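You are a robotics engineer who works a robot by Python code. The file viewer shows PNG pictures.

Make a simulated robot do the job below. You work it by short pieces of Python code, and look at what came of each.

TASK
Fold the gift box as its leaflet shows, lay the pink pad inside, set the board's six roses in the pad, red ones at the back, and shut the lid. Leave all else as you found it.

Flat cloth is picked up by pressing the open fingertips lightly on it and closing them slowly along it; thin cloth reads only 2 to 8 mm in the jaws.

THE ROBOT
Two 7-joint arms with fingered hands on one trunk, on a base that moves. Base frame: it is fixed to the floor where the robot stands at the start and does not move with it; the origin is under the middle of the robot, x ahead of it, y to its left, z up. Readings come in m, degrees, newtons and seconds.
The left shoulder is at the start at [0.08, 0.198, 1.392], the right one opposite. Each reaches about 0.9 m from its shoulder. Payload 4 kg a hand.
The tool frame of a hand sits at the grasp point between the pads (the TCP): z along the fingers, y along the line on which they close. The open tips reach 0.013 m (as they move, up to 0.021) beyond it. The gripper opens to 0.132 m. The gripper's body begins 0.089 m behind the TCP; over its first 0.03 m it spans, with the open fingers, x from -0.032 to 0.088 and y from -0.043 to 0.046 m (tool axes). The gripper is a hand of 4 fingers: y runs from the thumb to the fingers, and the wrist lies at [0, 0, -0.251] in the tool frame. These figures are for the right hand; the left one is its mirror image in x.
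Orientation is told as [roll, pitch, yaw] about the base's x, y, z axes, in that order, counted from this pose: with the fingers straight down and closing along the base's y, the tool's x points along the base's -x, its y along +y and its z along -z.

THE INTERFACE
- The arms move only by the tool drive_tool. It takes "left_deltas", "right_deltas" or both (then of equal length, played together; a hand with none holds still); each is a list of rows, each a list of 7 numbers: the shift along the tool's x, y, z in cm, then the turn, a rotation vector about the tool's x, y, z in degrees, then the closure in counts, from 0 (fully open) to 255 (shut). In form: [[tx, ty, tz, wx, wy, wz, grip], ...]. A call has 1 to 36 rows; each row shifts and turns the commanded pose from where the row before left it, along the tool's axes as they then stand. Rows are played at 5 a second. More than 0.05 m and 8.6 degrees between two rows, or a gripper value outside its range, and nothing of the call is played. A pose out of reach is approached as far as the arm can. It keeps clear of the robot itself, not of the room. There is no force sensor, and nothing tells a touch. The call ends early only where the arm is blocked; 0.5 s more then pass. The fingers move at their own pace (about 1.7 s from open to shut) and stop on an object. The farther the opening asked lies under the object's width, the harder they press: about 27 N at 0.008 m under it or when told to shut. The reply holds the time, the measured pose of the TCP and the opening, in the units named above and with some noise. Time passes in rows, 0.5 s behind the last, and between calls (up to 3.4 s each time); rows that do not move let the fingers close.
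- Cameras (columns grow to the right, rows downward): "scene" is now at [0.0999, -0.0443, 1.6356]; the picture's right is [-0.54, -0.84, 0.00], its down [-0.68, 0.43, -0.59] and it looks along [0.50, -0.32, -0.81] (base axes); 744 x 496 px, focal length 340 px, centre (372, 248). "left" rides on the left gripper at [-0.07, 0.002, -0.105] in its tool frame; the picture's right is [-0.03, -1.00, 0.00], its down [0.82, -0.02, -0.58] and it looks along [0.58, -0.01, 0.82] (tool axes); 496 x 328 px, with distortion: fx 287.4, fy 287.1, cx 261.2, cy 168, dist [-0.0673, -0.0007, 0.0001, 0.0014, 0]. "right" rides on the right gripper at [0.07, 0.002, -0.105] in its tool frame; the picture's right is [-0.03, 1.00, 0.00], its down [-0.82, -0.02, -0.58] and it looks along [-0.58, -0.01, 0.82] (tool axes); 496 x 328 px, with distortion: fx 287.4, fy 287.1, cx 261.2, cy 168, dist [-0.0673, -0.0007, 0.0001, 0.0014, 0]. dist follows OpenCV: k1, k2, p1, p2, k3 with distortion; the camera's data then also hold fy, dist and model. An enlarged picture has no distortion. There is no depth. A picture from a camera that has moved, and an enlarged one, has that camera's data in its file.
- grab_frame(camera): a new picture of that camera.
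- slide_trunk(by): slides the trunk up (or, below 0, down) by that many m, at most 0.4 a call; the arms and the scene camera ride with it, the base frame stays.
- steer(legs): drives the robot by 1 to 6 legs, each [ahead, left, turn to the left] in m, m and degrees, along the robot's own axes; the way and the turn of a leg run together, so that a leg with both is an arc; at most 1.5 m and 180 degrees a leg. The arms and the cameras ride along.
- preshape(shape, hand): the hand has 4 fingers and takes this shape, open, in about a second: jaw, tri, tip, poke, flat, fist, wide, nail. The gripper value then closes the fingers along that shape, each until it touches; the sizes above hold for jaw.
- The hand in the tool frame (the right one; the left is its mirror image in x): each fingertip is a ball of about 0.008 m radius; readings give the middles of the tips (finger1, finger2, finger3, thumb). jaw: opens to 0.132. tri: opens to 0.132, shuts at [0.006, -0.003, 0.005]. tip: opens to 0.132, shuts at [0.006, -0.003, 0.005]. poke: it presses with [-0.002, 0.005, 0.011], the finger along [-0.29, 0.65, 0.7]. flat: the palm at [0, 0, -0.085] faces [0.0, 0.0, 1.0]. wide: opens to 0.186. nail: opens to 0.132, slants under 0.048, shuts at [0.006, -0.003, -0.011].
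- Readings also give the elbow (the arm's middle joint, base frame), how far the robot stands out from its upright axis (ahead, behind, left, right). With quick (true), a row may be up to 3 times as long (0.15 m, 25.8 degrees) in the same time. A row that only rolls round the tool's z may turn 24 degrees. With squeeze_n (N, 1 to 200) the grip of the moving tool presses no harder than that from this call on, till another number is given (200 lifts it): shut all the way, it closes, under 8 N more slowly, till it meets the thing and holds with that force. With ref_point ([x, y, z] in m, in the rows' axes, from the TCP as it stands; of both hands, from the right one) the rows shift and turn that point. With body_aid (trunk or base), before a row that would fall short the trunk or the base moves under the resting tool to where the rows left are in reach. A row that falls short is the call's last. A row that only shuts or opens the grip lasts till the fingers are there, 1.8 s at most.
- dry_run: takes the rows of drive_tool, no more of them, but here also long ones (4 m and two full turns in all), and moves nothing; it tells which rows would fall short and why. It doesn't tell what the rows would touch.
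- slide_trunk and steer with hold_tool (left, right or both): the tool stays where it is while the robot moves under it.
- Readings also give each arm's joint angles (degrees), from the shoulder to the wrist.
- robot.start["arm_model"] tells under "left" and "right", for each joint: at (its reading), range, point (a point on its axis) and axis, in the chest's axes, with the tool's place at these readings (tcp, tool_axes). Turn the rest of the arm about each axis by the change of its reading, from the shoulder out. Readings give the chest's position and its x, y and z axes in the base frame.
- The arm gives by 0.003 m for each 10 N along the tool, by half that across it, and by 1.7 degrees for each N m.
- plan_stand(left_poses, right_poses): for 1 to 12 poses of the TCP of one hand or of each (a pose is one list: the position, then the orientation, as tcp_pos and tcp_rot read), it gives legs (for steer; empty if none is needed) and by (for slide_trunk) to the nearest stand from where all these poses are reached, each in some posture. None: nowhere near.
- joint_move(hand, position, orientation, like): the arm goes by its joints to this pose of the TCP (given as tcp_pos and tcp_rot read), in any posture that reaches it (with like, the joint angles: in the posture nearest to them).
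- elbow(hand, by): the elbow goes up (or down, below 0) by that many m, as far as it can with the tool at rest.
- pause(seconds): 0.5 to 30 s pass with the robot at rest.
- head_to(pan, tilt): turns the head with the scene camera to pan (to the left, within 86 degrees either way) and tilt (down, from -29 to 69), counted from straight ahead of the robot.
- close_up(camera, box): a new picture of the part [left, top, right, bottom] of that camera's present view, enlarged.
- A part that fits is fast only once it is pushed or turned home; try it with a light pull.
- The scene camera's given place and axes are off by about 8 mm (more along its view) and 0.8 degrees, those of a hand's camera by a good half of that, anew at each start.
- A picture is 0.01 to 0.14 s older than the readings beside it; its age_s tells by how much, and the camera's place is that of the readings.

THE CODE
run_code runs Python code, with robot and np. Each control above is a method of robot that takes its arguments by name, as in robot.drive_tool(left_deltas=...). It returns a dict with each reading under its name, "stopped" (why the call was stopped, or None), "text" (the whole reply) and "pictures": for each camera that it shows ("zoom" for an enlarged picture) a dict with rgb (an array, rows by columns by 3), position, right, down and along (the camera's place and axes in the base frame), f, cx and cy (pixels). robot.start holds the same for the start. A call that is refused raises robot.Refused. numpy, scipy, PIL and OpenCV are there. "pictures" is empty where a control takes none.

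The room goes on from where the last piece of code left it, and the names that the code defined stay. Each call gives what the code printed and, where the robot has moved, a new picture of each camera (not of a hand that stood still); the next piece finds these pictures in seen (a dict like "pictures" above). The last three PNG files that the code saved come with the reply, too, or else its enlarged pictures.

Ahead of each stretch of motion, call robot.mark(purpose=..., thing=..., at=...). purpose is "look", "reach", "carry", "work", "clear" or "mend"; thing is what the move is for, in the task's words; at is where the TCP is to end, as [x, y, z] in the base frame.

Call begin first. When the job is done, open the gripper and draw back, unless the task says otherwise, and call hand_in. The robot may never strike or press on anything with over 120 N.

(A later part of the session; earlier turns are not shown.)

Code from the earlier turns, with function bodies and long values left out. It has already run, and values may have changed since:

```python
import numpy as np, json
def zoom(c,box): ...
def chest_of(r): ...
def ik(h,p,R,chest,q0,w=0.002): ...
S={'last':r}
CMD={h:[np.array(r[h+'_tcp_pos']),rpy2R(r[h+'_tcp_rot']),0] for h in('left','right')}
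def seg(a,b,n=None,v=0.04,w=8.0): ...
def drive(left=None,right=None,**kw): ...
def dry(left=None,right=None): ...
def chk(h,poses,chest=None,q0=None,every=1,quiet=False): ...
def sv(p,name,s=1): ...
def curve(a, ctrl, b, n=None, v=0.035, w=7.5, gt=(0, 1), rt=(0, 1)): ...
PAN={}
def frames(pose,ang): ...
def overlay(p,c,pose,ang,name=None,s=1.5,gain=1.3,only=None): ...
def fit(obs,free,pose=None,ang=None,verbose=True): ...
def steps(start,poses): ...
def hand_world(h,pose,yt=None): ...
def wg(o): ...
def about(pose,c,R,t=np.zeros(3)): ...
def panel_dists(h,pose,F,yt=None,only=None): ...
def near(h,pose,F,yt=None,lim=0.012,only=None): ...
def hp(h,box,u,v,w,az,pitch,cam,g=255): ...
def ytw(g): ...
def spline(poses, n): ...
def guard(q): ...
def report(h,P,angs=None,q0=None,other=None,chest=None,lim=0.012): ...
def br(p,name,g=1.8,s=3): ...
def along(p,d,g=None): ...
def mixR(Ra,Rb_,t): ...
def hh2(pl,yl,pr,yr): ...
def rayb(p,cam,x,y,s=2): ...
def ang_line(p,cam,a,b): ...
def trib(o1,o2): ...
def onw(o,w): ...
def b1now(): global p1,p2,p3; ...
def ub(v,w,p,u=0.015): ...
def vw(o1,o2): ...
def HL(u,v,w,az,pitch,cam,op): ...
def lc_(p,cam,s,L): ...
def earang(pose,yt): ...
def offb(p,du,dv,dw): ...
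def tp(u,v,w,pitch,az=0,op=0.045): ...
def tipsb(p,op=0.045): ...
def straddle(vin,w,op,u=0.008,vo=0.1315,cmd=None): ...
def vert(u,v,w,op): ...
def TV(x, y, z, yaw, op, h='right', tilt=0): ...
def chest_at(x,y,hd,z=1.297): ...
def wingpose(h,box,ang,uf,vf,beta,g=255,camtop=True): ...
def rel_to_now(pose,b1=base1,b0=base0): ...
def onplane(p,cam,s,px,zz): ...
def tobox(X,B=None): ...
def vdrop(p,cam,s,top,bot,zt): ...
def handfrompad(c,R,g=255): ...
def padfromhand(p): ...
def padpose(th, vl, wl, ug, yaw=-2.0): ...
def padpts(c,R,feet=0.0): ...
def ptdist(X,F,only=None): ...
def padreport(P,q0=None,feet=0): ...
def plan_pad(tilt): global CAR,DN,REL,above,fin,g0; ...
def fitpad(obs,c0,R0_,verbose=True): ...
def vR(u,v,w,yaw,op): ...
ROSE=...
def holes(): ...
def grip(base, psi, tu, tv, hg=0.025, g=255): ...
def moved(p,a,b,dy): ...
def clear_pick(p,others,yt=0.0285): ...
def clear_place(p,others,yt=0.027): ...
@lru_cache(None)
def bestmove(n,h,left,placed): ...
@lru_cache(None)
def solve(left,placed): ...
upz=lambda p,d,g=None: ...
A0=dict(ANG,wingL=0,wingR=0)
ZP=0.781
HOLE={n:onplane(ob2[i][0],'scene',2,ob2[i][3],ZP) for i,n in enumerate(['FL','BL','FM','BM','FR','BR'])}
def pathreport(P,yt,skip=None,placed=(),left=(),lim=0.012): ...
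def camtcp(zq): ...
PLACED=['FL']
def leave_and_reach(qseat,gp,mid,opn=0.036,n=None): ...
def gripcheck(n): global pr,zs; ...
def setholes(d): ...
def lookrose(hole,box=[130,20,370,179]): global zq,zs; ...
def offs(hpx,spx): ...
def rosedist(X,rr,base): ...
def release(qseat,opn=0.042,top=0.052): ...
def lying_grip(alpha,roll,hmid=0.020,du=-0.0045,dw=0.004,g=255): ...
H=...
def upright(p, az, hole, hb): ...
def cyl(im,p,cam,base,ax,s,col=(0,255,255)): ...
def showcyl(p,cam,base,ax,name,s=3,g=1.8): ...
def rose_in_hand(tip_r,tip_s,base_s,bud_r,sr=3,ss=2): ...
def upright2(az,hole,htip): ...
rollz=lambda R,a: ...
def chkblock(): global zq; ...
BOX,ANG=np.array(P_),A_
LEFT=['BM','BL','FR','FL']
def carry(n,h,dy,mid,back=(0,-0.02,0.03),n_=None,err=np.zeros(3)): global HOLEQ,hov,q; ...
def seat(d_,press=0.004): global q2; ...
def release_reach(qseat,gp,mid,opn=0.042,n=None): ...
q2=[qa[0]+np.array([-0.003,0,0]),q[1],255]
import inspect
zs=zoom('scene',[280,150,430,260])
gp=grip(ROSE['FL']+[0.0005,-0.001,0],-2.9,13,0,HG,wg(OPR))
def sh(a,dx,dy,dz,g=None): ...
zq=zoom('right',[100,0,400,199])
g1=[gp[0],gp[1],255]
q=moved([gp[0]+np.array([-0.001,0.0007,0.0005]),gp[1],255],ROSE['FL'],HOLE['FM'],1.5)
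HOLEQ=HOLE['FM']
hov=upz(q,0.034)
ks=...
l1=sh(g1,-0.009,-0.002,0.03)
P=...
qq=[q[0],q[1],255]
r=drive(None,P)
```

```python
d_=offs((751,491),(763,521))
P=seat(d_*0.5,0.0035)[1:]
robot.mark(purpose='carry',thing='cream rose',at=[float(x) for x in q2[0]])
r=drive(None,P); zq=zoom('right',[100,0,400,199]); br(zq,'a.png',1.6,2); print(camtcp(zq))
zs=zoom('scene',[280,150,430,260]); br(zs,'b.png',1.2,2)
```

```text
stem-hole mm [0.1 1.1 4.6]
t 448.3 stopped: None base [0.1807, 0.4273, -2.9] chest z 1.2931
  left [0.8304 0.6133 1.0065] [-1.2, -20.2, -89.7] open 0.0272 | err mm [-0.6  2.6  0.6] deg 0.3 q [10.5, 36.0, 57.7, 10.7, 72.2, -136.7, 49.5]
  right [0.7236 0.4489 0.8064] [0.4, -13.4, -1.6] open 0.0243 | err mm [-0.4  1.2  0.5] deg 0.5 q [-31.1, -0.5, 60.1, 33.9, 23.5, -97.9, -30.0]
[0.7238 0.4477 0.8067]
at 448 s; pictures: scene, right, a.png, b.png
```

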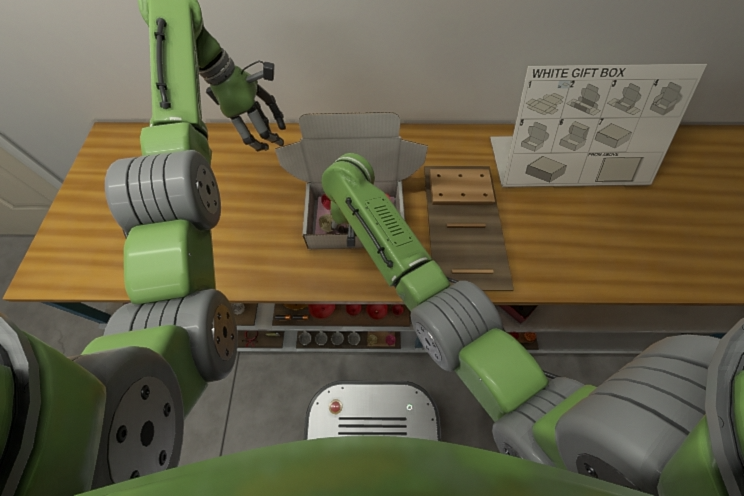

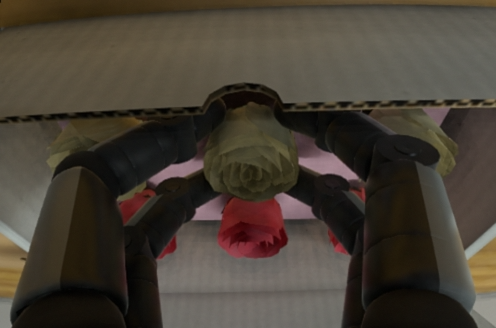

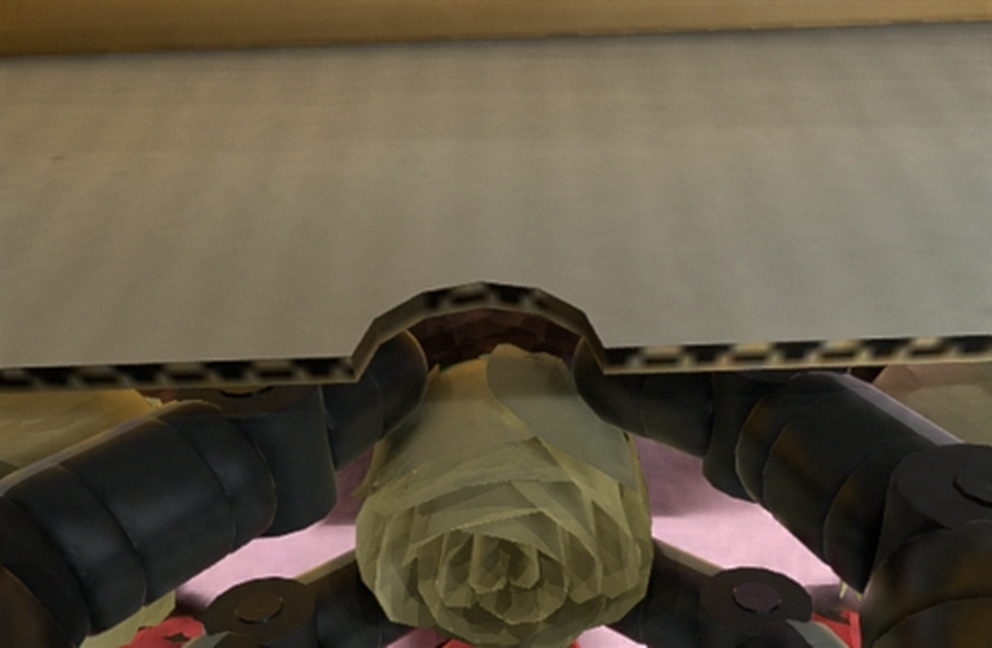

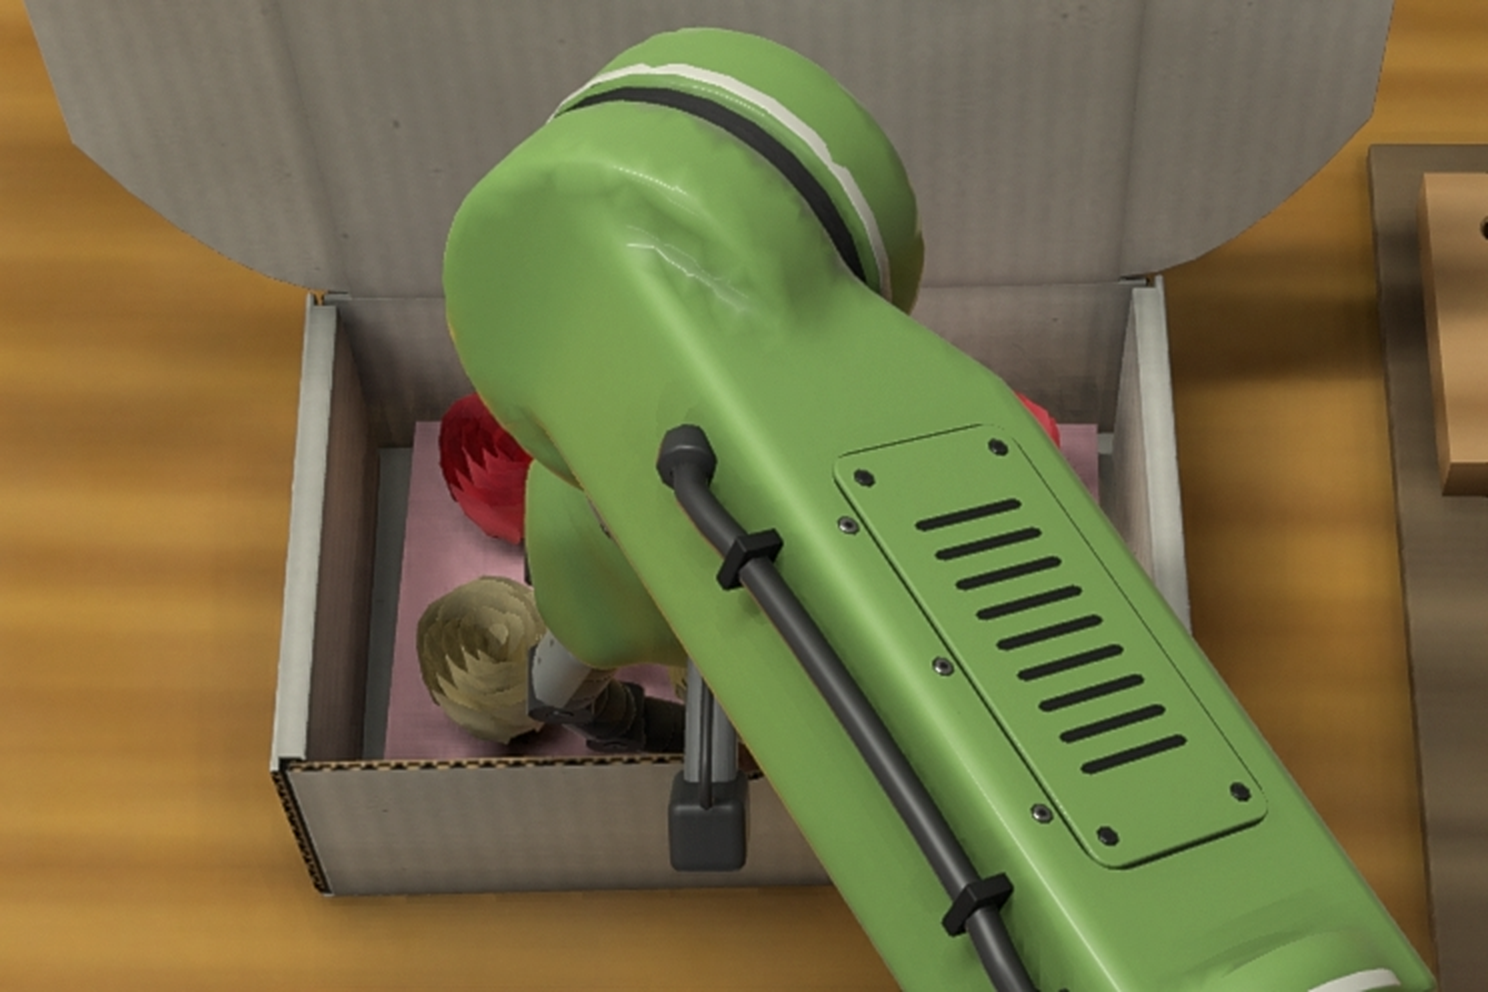

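```python
PLACED.append('FM')
zl=zoom('scene',[510,110,690,190]); sv(zl,'a.png',2)
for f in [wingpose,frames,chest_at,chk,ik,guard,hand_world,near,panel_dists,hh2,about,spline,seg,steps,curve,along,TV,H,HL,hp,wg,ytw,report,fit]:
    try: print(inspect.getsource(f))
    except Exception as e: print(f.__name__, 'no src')
print(ANG); print(A0)
for k,v in PAN.items(): print(k,v)
```

```text
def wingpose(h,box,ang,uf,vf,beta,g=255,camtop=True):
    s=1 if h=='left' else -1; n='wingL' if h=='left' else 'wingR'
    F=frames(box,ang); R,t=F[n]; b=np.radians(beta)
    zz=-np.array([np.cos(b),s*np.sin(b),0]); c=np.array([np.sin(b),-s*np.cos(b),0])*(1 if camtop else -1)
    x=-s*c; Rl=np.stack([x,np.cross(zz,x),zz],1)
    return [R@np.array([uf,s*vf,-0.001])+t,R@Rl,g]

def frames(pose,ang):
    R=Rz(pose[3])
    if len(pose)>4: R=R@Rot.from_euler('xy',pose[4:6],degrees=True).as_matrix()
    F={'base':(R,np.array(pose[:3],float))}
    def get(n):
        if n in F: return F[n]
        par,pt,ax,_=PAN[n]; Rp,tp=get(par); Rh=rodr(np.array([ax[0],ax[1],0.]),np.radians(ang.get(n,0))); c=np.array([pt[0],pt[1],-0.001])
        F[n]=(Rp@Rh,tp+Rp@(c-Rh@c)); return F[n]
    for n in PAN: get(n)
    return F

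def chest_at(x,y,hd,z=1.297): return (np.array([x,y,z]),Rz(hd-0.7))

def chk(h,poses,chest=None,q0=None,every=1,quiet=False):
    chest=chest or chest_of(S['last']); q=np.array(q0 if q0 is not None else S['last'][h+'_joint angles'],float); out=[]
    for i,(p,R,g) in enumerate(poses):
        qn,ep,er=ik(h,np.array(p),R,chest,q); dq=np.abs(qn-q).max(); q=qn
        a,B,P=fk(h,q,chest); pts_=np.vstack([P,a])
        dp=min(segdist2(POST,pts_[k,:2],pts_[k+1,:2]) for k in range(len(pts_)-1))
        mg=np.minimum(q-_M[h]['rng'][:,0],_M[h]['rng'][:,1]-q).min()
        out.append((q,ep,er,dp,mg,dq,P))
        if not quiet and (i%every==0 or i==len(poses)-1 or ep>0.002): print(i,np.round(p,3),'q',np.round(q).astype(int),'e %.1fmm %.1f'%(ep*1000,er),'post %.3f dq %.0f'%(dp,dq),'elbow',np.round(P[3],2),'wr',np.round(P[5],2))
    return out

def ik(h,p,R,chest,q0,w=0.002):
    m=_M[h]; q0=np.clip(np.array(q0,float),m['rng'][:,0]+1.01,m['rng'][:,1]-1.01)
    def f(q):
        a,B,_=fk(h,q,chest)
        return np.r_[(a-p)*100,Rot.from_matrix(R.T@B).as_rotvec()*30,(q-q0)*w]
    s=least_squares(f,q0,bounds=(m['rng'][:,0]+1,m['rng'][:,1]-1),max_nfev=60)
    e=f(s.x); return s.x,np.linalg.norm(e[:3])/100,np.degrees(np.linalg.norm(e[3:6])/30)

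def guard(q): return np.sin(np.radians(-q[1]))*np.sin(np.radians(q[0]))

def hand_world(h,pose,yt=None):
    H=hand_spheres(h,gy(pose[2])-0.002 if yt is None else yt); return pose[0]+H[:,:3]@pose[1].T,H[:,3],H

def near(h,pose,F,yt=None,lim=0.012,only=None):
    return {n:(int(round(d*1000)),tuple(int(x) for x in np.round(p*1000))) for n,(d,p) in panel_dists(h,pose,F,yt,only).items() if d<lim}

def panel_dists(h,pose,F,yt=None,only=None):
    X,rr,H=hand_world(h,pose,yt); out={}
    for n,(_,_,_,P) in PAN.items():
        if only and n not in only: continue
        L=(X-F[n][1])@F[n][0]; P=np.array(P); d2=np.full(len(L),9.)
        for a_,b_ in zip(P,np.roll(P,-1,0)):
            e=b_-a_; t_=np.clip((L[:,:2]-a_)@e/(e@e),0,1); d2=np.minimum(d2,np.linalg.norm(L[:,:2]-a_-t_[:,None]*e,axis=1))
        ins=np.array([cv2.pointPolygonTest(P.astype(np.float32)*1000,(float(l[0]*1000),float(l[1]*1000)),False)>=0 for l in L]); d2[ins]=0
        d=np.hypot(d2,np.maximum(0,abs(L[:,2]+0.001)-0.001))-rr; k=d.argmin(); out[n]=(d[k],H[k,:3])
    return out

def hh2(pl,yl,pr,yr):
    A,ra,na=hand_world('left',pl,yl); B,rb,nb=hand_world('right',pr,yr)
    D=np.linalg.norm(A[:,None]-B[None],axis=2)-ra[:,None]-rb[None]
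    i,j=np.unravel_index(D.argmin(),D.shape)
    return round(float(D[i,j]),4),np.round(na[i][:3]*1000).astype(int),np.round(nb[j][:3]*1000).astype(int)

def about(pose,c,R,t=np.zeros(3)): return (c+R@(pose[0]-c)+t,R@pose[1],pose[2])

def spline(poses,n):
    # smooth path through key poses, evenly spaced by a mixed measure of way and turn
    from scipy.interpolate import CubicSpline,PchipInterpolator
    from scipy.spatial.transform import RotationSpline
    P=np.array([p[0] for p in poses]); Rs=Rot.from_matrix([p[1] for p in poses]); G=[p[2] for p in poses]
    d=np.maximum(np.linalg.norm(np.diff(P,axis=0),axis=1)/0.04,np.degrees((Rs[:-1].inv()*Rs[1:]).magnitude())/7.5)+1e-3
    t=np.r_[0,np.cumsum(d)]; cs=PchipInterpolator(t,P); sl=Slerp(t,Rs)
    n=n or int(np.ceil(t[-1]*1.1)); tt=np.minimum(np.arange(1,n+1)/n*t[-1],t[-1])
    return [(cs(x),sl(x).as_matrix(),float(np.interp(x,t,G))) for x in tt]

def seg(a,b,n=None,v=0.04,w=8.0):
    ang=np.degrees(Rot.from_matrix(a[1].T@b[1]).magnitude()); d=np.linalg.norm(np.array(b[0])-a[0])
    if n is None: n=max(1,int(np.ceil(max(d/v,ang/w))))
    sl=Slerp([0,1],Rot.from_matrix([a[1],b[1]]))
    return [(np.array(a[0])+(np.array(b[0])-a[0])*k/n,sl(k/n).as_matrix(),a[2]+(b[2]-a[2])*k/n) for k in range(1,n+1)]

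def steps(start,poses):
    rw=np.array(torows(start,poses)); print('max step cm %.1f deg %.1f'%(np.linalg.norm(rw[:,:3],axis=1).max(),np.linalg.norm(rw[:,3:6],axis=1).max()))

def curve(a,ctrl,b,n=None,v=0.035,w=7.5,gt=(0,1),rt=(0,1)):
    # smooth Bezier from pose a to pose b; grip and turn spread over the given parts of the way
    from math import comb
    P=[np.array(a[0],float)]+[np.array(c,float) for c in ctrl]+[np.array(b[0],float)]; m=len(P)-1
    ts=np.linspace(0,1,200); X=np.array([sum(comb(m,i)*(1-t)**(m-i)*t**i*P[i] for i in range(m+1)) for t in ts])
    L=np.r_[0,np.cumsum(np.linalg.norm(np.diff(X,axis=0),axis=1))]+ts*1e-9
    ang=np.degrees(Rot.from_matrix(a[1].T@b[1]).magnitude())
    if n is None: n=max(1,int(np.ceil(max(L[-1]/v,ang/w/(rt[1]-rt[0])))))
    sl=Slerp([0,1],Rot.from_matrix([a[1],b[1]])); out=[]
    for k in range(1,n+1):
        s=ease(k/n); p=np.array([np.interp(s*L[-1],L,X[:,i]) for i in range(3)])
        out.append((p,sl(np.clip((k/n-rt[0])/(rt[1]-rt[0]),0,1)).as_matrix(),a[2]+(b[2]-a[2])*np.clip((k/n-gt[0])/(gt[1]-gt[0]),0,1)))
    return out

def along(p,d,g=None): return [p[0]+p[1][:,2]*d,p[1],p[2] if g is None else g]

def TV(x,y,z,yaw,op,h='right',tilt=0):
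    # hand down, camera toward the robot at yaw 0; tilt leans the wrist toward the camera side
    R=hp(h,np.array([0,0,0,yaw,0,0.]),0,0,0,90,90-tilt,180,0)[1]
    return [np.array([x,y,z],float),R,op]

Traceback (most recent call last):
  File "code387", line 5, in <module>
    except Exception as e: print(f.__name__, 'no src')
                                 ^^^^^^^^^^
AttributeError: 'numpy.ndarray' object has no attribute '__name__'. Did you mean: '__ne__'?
at 448 s; pictures: a.png
```

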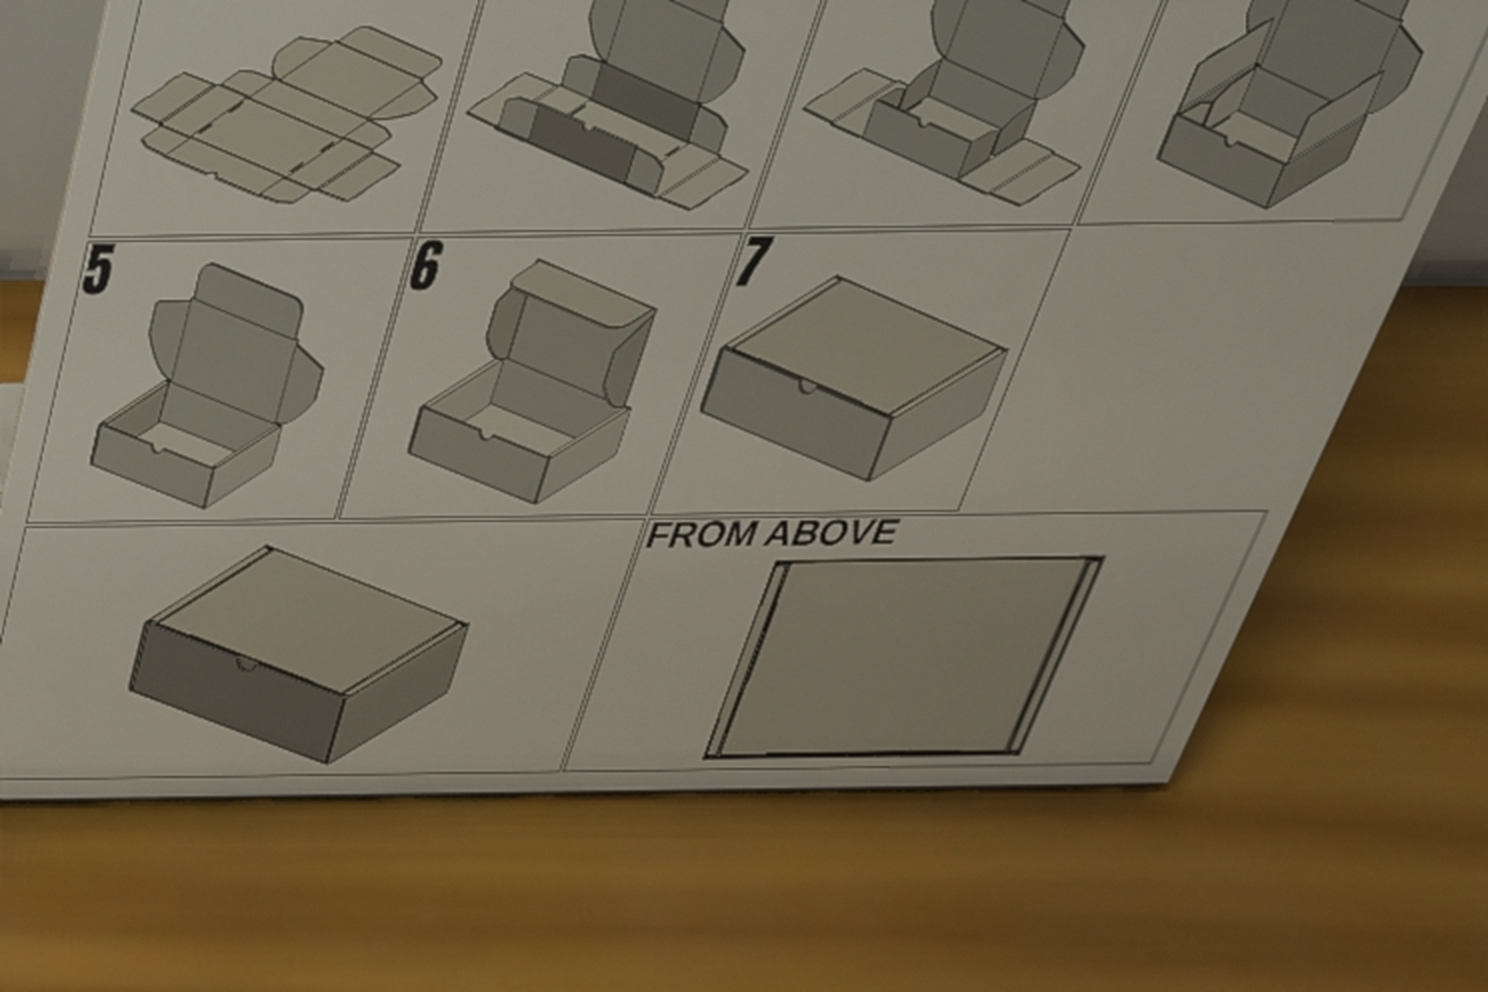

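```python
def AA(w=0,l=0,t=None):
    A=dict(ANG); A['wingL']=A['wingR']=w; A['lid']=l
    if t is not None: A['tuck']=t
    return A
def L1seq(h,uf,vf,beta,wmax=95,lmax=52,B=None):
    B=BOX if B is None else B
    As=[AA(w,-1.4) for w in np.linspace(0,wmax,14)]+[AA(wmax,l) for l in np.linspace(-1.4,lmax,9)[1:]]
    return [wingpose(h,B,A,uf,vf,beta) for A in As],As
ch0=chest_of(S['last'])
rel=release(q2,0.040)
for beta in (15,20):
  for dz in (0,0.06,0.12):
    ch=(ch0[0]+[0,0,dz],ch0[1])
    print('beta',beta,'dz',dz)
    for h in('left','right'):
        Pq,As=L1seq(h,0.26,0.145,beta)
        pre=seg(CMD[h] if h=='left' else upz(rel[-1],0.05),along(Pq[0],-0.065))
        o=chk(h,pre+Pq,chest=ch,quiet=True)[len(pre):]
        print('  ',h,[(np.round(o[i][0]).astype(int).tolist()) for i in(0,13,-1)],'emax %.1f'%(max(x[1] for x in o)*1000),'g %.2f'%max(guard(x[0]*(np.array([-1,1,1,1,1,1,1]) if 0 else 1)) for x in o),'mg %.0f'%min(x[4] for x in o))
for beta in (15,20,25):
    Pq,As=L1seq('right',0.26,0.145,beta)
    for i in (0,6,13,17,21):
        print(beta,i,near('right',Pq[i],frames(BOX,As[i]),0.009,0.02,['lid','tuck','front','topR','inR','sideR']))
```

```text
beta 15 dz 0
   left [[6, 36, 46, 17, 61, -128, 45], [-6, 2, 81, 23, 35, -114, 140], [-14, -48, 56, 81, -28, -32, 142]] emax 0.0 g 0.00 mg 9
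   right [[-3, 41, 46, 8, 55, -119, 44], [-16, 11, 82, 7, 29, -106, 143], [-30, -47, 67, 66, -43, -40, 165]] emax 0.0 g 0.05 mg 1
beta 15 dz 0.06
   left [[6, 36, 37, 20, 55, -119, 37], [-6, 1, 71, 29, 31, -107, 137], [-14, -39, 41, 79, -39, -26, 151]] emax 0.0 g 0.00 mg 18
   right [[-3, 42, 38, 7, 50, -108, 36], [-16, 10, 77, 6, 24, -96, 139], [-30, -34, 46, 70, -49, -37, 171]] emax 0.0 g 0.05 mg 1
beta 15 dz 0.12
   left [[6, 40, 25, 19, 49, -107, 29], [-6, 3, 60, 32, 27, -99, 133], [-14, -26, 23, 78, -56, -21, 167]] emax 0.0 g 0.00 mg 5
   right [[-3, 48, 24, 8, 45, -97, 29], [-16, 11, 69, 5, 20, -86, 136], [-29, -4, -11, 95, -50, -35, 171]] emax 3.2 g 0.05 mg 1
beta 20 dz 0
   left [[8, 37, 45, 16, 65, -127, 43], [-7, -4, 82, 30, 31, -110, 138], [-15, -44, 47, 85, -41, -28, 153]] emax 0.0 g 0.00 mg 10
   right [[-1, 41, 46, 8, 60, -118, 42], [-17, 3, 85, 13, 26, -102, 142], [-31, -40, 51, 76, -50, -40, 171]] emax 0.0 g 0.02 mg 1
beta 20 dz 0.06
   left [[8, 37, 36, 19, 59, -118, 35], [-7, -5, 72, 36, 28, -103, 135], [-15, -33, 30, 84, -56, -23, 166]] emax 0.0 g 0.00 mg 6
   right [[-1, 42, 37, 7, 54, -108, 34], [-17, 2, 80, 12, 21, -92, 138], [-31, -7, -11, 104, -51, -39, 171]] emax 1.7 g 0.02 mg 1
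beta 20 dz 0.12
   left [[8, 42, 23, 19, 53, -107, 26], [-7, -3, 61, 39, 24, -94, 132], [-13, -10, -12, 97, -63, -19, 171]] emax 5.4 g 0.00 mg 1
   right [[-1, 48, 22, 8, 50, -97, 26], [-17, 3, 72, 12, 17, -83, 136], [-27, -5, -12, 96, -54, -30, 171]] emax 12.8 g 0.02 mg 1
15 0 {'lid': (10, (18, 9, 4)), 'tuck': (3, (72, 0, -108))}
15 6 {'lid': (9, (18, -9, 4)), 'tuck': (4, (72, 0, -108))}
15 13 {'lid': (6, (18, -9, 4)), 'tuck': (7, (72, 0, -108))}
15 17 {'lid': (6, (18, -9, 4)), 'tuck': (7, (72, 0, -108))}
15 21 {'lid': (6, (18, -9, 4)), 'tuck': (7, (72, 0, -108)), 'sideR': (14, (-18, 9, 4)), 'topR': (13, (-18, 9, 4)), 'inR': (14, (-18, 9, 4))}
20 0 {'lid': (10, (18, 9, 4)), 'tuck': (10, (72, 0, -108))}
20 6 {'lid': (9, (18, -9, 4)), 'tuck': (10, (72, 0, -108))}
20 13 {'lid': (6, (18, -9, 4)), 'tuck': (8, (72, 0, -108))}
20 17 {'lid': (6, (18, -9, 4)), 'tuck': (8, (72, 0, -108))}
20 21 {'lid': (6, (18, -9, 4)), 'tuck': (8, (72, 0, -108)), 'sideR': (14, (-18, 9, 4)), 'topR': (12, (-18, 9, 4)), 'inR': (13, (-18, 9, 4))}
25 0 {'lid': (10, (18, -9, 4)), 'tuck': (19, (72, 0, -108))}
25 6 {'lid': (10, (18, -9, 4)), 'tuck': (17, (72, 0, -108))}
25 13 {'lid': (6, (18, -9, 4)), 'tuck': (12, (72, 0, -108))}
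25 17 {'lid': (6, (18, -9, 4)), 'tuck': (12, (72, 0, -108))}
25 21 {'lid': (6, (18, -9, 4)), 'tuck': (12, (72, 0, -108)), 'sideR': (14, (-18, 9, 4)), 'topR': (12, (-18, 9, 4)), 'inR': (13, (-18, 9, 4))}
at 448 s; pictures: none, as the robot has not moved
```

```python
def drytest(beta,uf=0.26,vf=0.145,lmax=54):
    PL,As=L1seq('left',uf,vf,beta,96,lmax); PR,_=L1seq('right',uf,vf,beta,96,lmax)
    up=upz(rel[-1],0.05); preR=along(PR[0],-0.07)
    mid=[np.array([0.77,0.33,1.0]),mixR(up[1],preR[1],0.6),100]
    R_=[up,mid,preR]+PR; L_=[CMD['left'],CMD['left'],along(PL[0],-0.065)]+PL
    return dry(L_,R_)
d=drytest(15); d=drytest(20); d=drytest(10)
```

```text
every row is in reach
left fingertips at the last pose, as now bent (base frame): [[0.735, 0.58, 0.885], [0.722, 0.577, 0.851], [0.723, 0.533, 0.855], [0.738, 0.536, 0.889]]
right fingertips at the last pose, as now bent (base frame): [[0.73, 0.324, 0.885], [0.716, 0.327, 0.852], [0.72, 0.365, 0.854], [0.732, 0.36, 0.889]]
every row is in reach
left fingertips at the last pose, as now bent (base frame): [[0.733, 0.58, 0.886], [0.724, 0.577, 0.851], [0.725, 0.533, 0.855], [0.736, 0.536, 0.89]]
right fingertips at the last pose, as now bent (base frame): [[0.729, 0.325, 0.886], [0.718, 0.327, 0.852], [0.722, 0.365, 0.854], [0.731, 0.36, 0.89]]
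every row is in reach
left fingertips at the last pose, as now bent (base frame): [[0.736, 0.58, 0.884], [0.721, 0.577, 0.851], [0.722, 0.533, 0.855], [0.739, 0.536, 0.888]]
right fingertips at the last pose, as now bent (base frame): [[0.731, 0.324, 0.883], [0.715, 0.327, 0.852], [0.719, 0.365, 0.854], [0.734, 0.36, 0.888]]
at 448 s; pictures: scene
```

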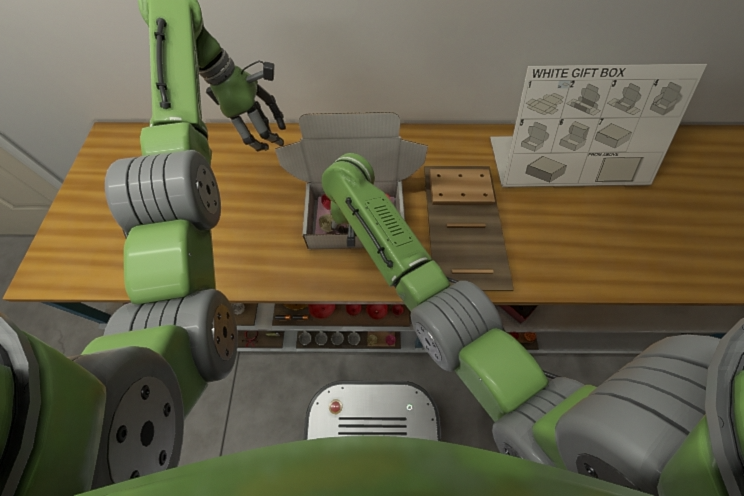

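```python
BETA=17; UF=0.26; VF=0.145
F=frames(BOX,ANG)
gR=wingpose('right',BOX,ANG,UF,VF,BETA,wg(0.03)); gL=wingpose('left',BOX,ANG,UF,VF,BETA,wg(0.03))
preR=along(gR,-0.058); preL=along(gL,-0.058)
print(gR[0],preR[0],gL[0],preL[0],CMD['left'][0])
ks=[[np.array(m[:3]),mixR(rel[-1][1],preR[1],m[3]),wg(0.036)] for m in [(0.727,0.43,0.915,0.12),(0.755,0.345,0.99,0.6),(0.797,0.293,1.012,0.92)]]
P=rel+spline([rel[-1]]+ks+[preR],None)
steps(CMD['right'],P); pathreport(P,None,placed=['FL','FR','BL','BM','BR'],lim=0.03)
dry(None,P)
```

```text
[0.8332 0.3017 0.9448] [0.835  0.2847 1.0002] [0.8388 0.5916 0.9448] [0.8412 0.6085 1.0002] [0.831  0.6107 1.0059]
max step cm 3.8 deg 6.7
0 [0.724 0.448 0.808] [-30   0  60  34  24 -98 -31] e0.0 g-0.00 {'front': 9} rose 0.003 hh 0.13
1 [0.724 0.448 0.808] [-30   0  60  34  24 -98 -31] e0.0 g-0.00 {'front': 9} rose 0.003 hh 0.13
2 [0.724 0.448 0.808] [-30   0  60  34  24 -98 -31] e0.0 g-0.00 {'front': 9} rose 0.003 hh 0.13
3 [0.724 0.448 0.813] [-30   0  61  34  25 -99 -31] e0.0 g-0.00 {'front': 10} rose 0.005 hh 0.13
4 [0.724 0.448 0.821] [ -30   -1   62   34   25 -100  -30] e0.0 g-0.01 {'front': 12} rose 0.009 hh 0.13
5 [0.724 0.448 0.832] [ -30   -1   63   34   26 -102  -29] e0.0 g-0.01 {'front': 14} rose 0.012 hh 0.13
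6 [0.724 0.448 0.845] [ -30   -2   65   34   27 -104  -29] e0.0 g-0.01 {'front': 19} rose 0.017 hh 0.13
7 [0.724 0.448 0.86 ] [ -30   -2   67   34   28 -107  -28] e0.0 g-0.02 {'front': 24} rose 0.028 hh 0.13
8 [0.726 0.437 0.897] [ -29   -1   73   32   33 -114  -19] e0.0 g-0.01 {} rose 0.061 hh 0.13
9 [0.728 0.426 0.921] [ -27    0   77   29   37 -119  -12] e0.0 g0.00 {} rose 0.084 hh 0.13
10 [0.731 0.414 0.937] [ -25    2   80   25   41 -122   -6] e0.0 g0.01 {} rose 0.100 hh 0.14
11 [0.734 0.402 0.951] [ -22    3   82   22   44 -124    0] e0.0 g0.02 {} rose 0.114 hh 0.14
12 [0.738 0.389 0.962] [ -20    5   83   18   47 -127    6] e0.0 g0.03 {} rose 0.126 hh 0.15
13 [0.742 0.375 0.972] [ -18    8   84   15   49 -128   11] e0.0 g0.04 {} rose 0.136 hh 0.16
14 [0.747 0.362 0.98 ] [ -15   11   84   12   52 -129   16] e0.0 g0.05 {} rose 0.145 hh 0.18
15 [0.753 0.35  0.987] [ -13   14   84    8   54 -130   21] e0.0 g0.05 {'tuck': 25} rose 0.154 hh 0.19
16 [0.759 0.337 0.994] [ -11   17   83    5   56 -131   26] e0.0 g0.05 {'tuck': 18} rose 0.163 hh 0.19
17 [0.765 0.325 1.001] [  -8   20   82    3   58 -131   31] e0.0 g0.05 {'tuck': 22} rose 0.171 hh 0.19
18 [0.774 0.312 1.007] [  -6   24   78    3   61 -133   37] e0.0 g0.04 {'tuck': 19} rose 0.180 hh 0.20
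19 [0.785 0.301 1.011] [  -4   28   74    3   63 -133   42] e0.0 g0.03 {'tuck': 16} rose 0.186 hh 0.20
20 [0.8   0.292 1.012] [  -2   33   67    3   64 -132   46] e0.0 g0.02 {'tuck': 22} rose 0.191 hh 0.21
21 [0.835 0.285 1.   ] [  -1   46   49    4   62 -126   46] e0.0 g0.01 {} rose 0.183 hh 0.22
every row is in reach
right fingertips at the last pose, as now bent (base frame): [[0.851, 0.304, 1.0], [0.851, 0.27, 0.991], [0.813, 0.27, 0.991], [0.815, 0.305, 1.002]]
at 448 s; pictures: scene
```

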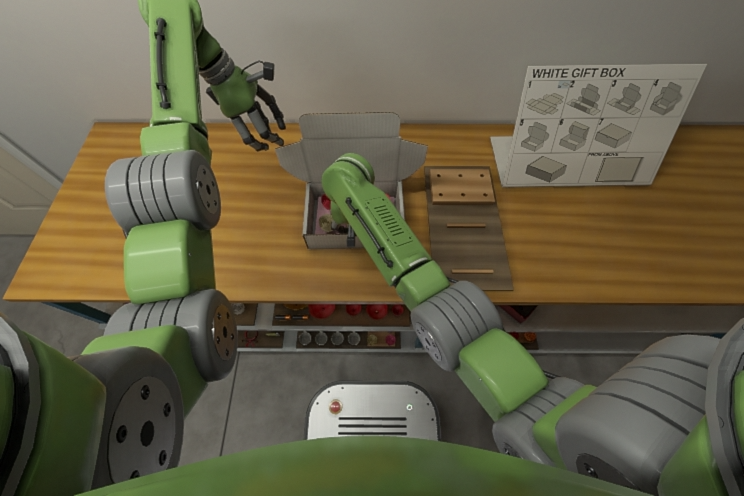

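```python
ks=[[np.array(m[:3]),mixR(rel[-1][1],preR[1],m[3]),wg(0.036)] for m in [(0.726,0.43,0.915,0.12),(0.748,0.34,0.99,0.6),(0.793,0.288,1.012,0.92)]]
P=spline([rel[-1]]+ks+[preR],None)
robot.mark(purpose='clear',thing='cream rose (front middle)',at=[float(x) for x in rel[-1][0]])
r=drive(None,rel)
zq=zoom('right',[100,0,400,199]); br(zq,'c.png',1.6,2)
if not r['stopped']:
    robot.mark(purpose='reach',thing='wings of the lid',at=[float(x) for x in preR[0]])
    PLf=[CMD['left']]*(len(P)-4)+seg(CMD['left'],preL,4)
    r=drive(PLf,P)
    z=zoom('scene',[255,90,455,260]); overlay(z,'scene',BOX,ANG,'a.png',2)
```

```text
t 450.2 stopped: None base [0.1807, 0.4273, -2.9] chest z 1.2925
  left [0.8308 0.6121 1.0062] [-1.2, -20.2, -89.7] open 0.0272 | err mm [-0.2  1.4  0.3] deg 0.3 q [10.5, 36.0, 57.7, 10.7, 72.3, -136.8, 49.5]
  right [0.7246 0.4486 0.8594] [0.4, -13.3, -1.6] open 0.04 | err mm [ 0.6  0.9 -0.5] deg 0.5 q [-30.8, -2.5, 67.9, 34.6, 27.7, -106.7, -26.9]
t 454.3 stopped: None base [0.1807, 0.4273, -2.9] chest z 1.2899
  left [0.8402 0.6104 1.0006] [-2.0, -17.0, -91.5] open 0.0272 | err mm [-1.   1.9  0.4] deg 0.1 q [8.9, 40.4, 52.6, 10.4, 68.5, -135.9, 47.8]
  right [0.8343 0.284  1.0015] [-1.6, 16.9, -90.5] open 0.0295 | err mm [-0.7 -0.7  1.3] deg 0.3 q [-1.3, 45.1, 52.4, 1.8, 61.3, -125.4, 45.8]
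at 454 s; pictures: scene, right, left, c.png, a.png
```

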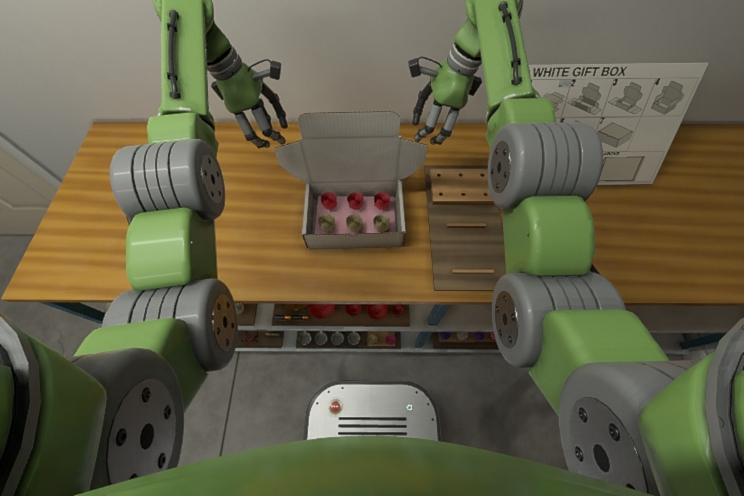

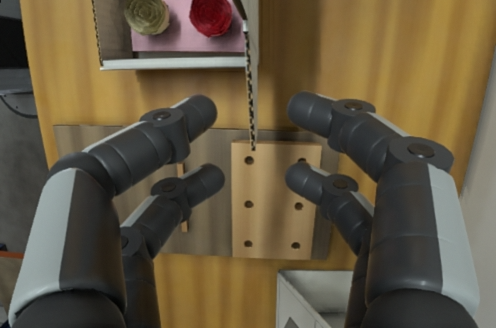

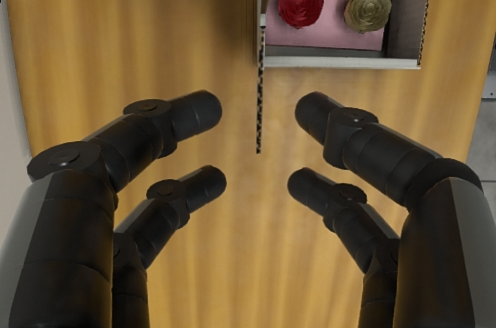

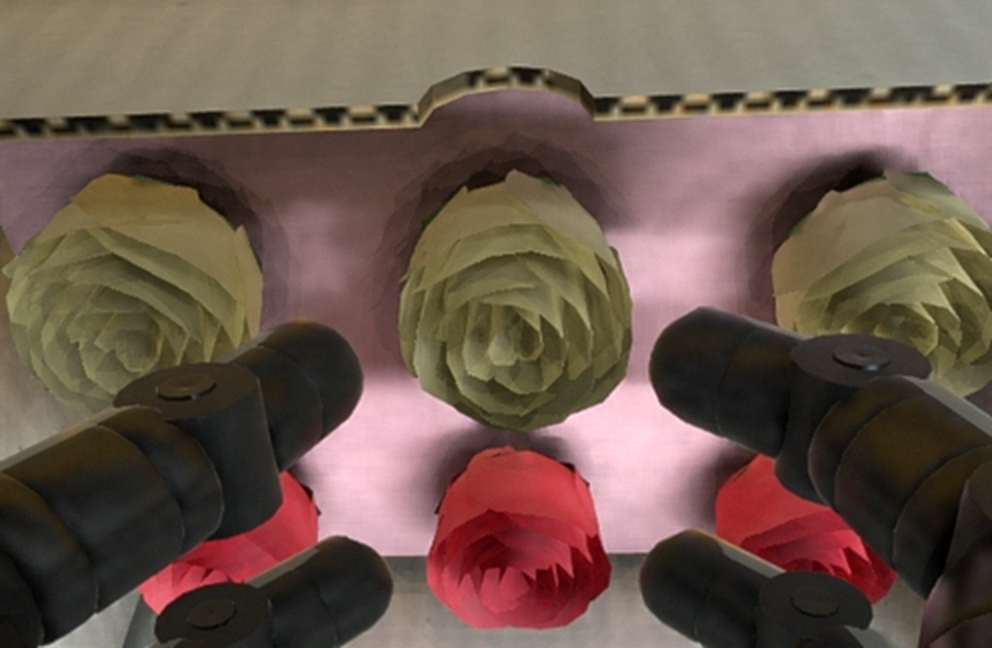

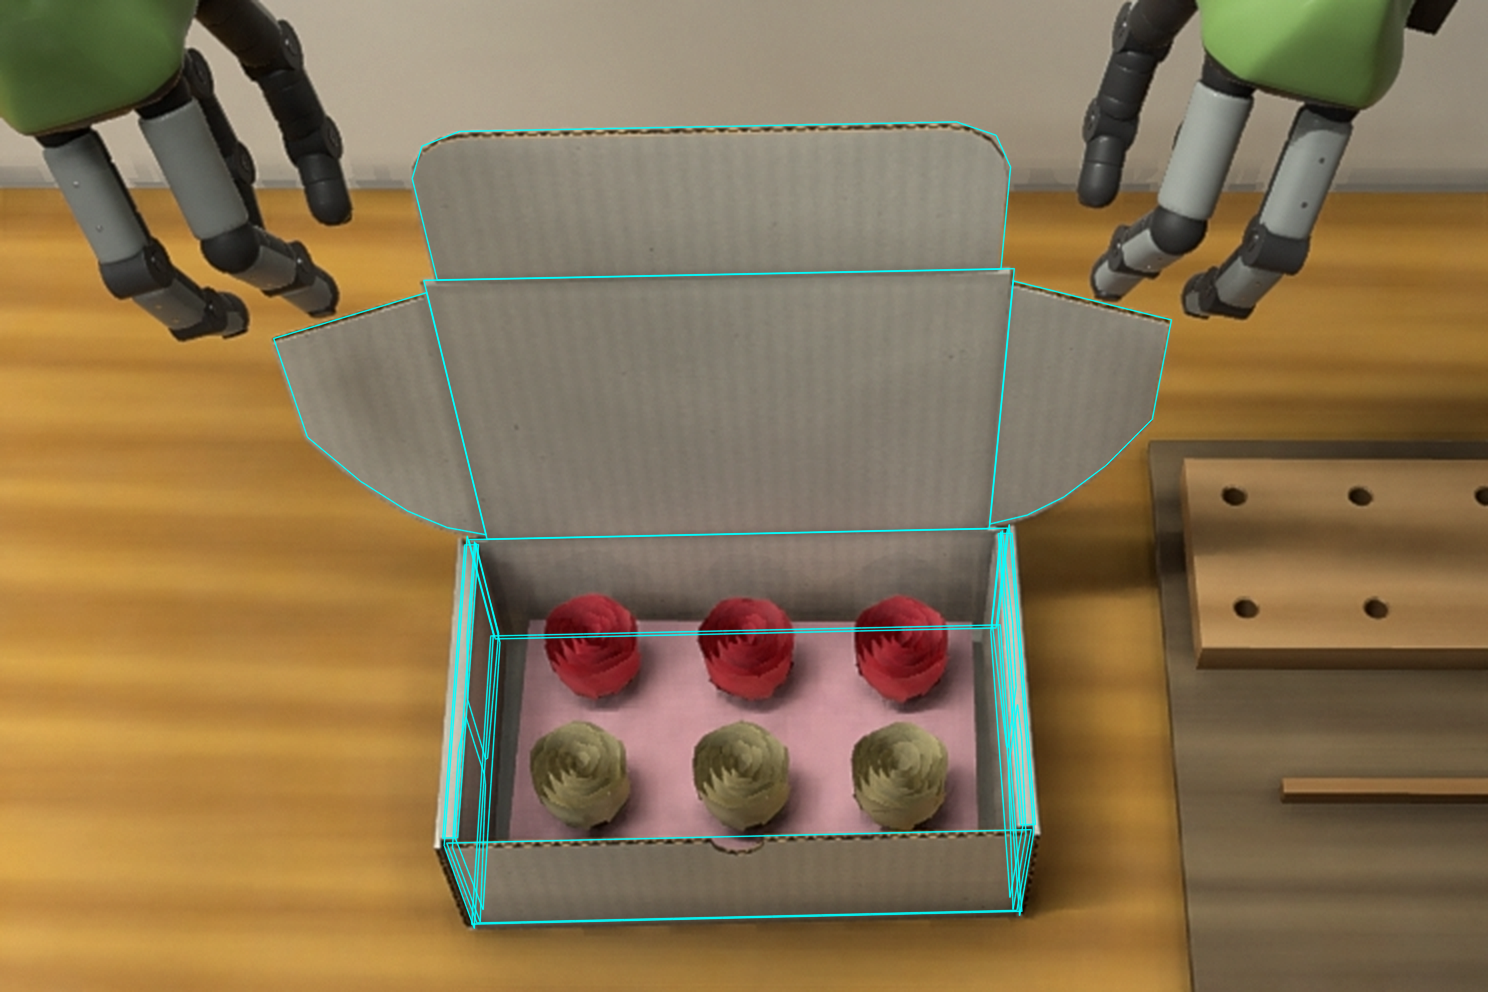

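```python
pl=zoom('left',[130,0,430,199]); pr=zoom('right',[70,0,370,199])
overlay(pl,'left',BOX,ANG,'b.png',2.5,gain=1.2); overlay(pr,'right',BOX,ANG,'c.png',2.5,gain=1.2)
```

```text
at 454 s; pictures: b.png, c.png
```

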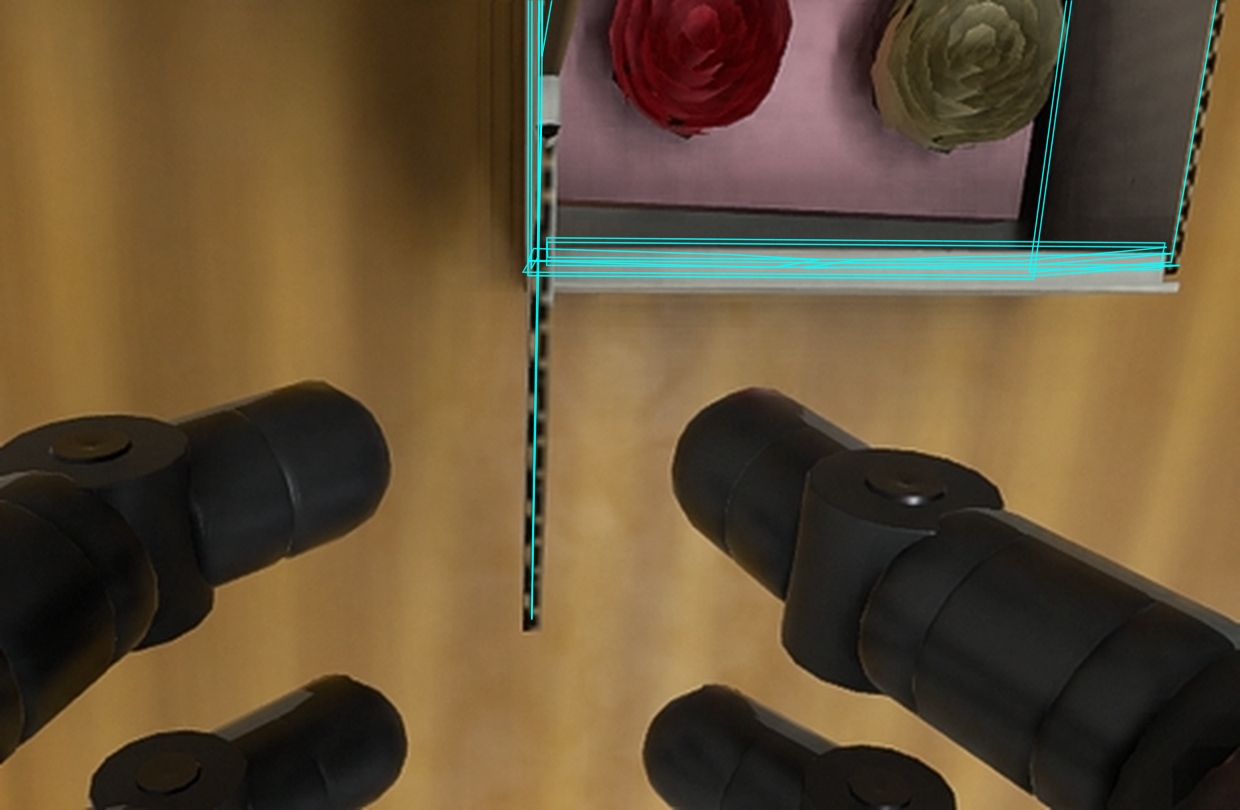

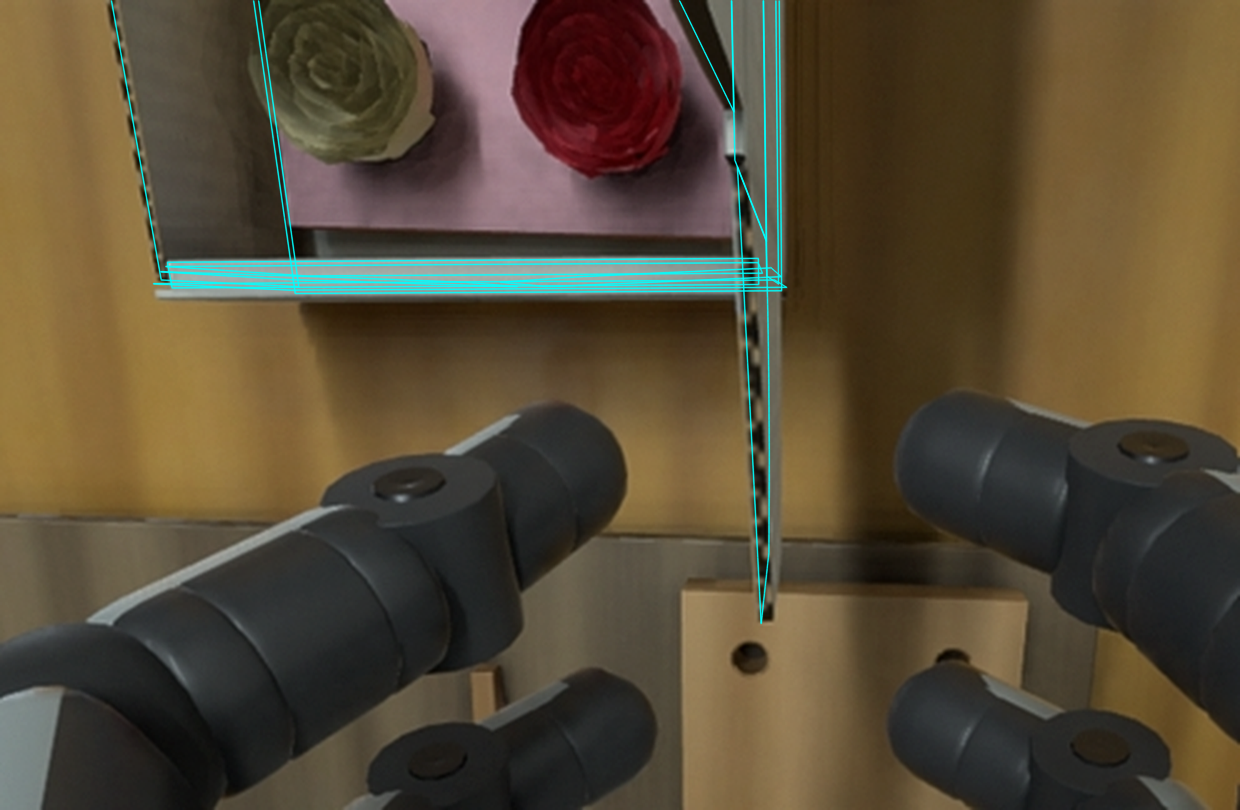

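```python
def appr(g): return [along(g,d) for d in(-0.042,-0.024,-0.009,-0.002,0)]+[[g[0],g[1],255]]
robot.mark(purpose='reach',thing='wings of the lid',at=[float(x) for x in gR[0]])
r=drive(appr(gL),appr(gR),squeeze_n=30)
print(r['left_fingertips'],r['right_fingertips'])
z=zoom('scene',[255,90,455,260]); overlay(z,'scene',BOX,ANG,'a.png',2)
```

```text
t 458.5 stopped: None base [0.1807, 0.4273, -2.9] chest z 1.2875
  left [0.8371 0.592  0.9453] [-1.9, -17.2, -91.4] open 0.0 | err mm [-1.7  0.4  0.5] deg 0.2 q [7.3, 35.7, 50.6, 12.5, 62.6, -127.4, 42.2]
  right [0.8323 0.3031 0.9435] [-1.6, 16.9, -90.5] open 0.0 | err mm [-0.9  1.4 -1.3] deg 0.3 q [-3.1, 39.9, 48.6, 7.5, 57.7, -119.7, 43.2]
[[-0.0184, 0.0077, 0.005], [0.0178, 0.006, 0.0043], [0.0182, -0.0077, 0.0032], [-0.0184, -0.0055, 0.0049]] [[0.0186, 0.008, 0.0061], [-0.0186, 0.0069, 0.0045], [-0.0175, -0.0055, 0.0039], [0.0173, -0.0034, 0.0044]]
at 459 s; pictures: scene, right, left, a.png
```

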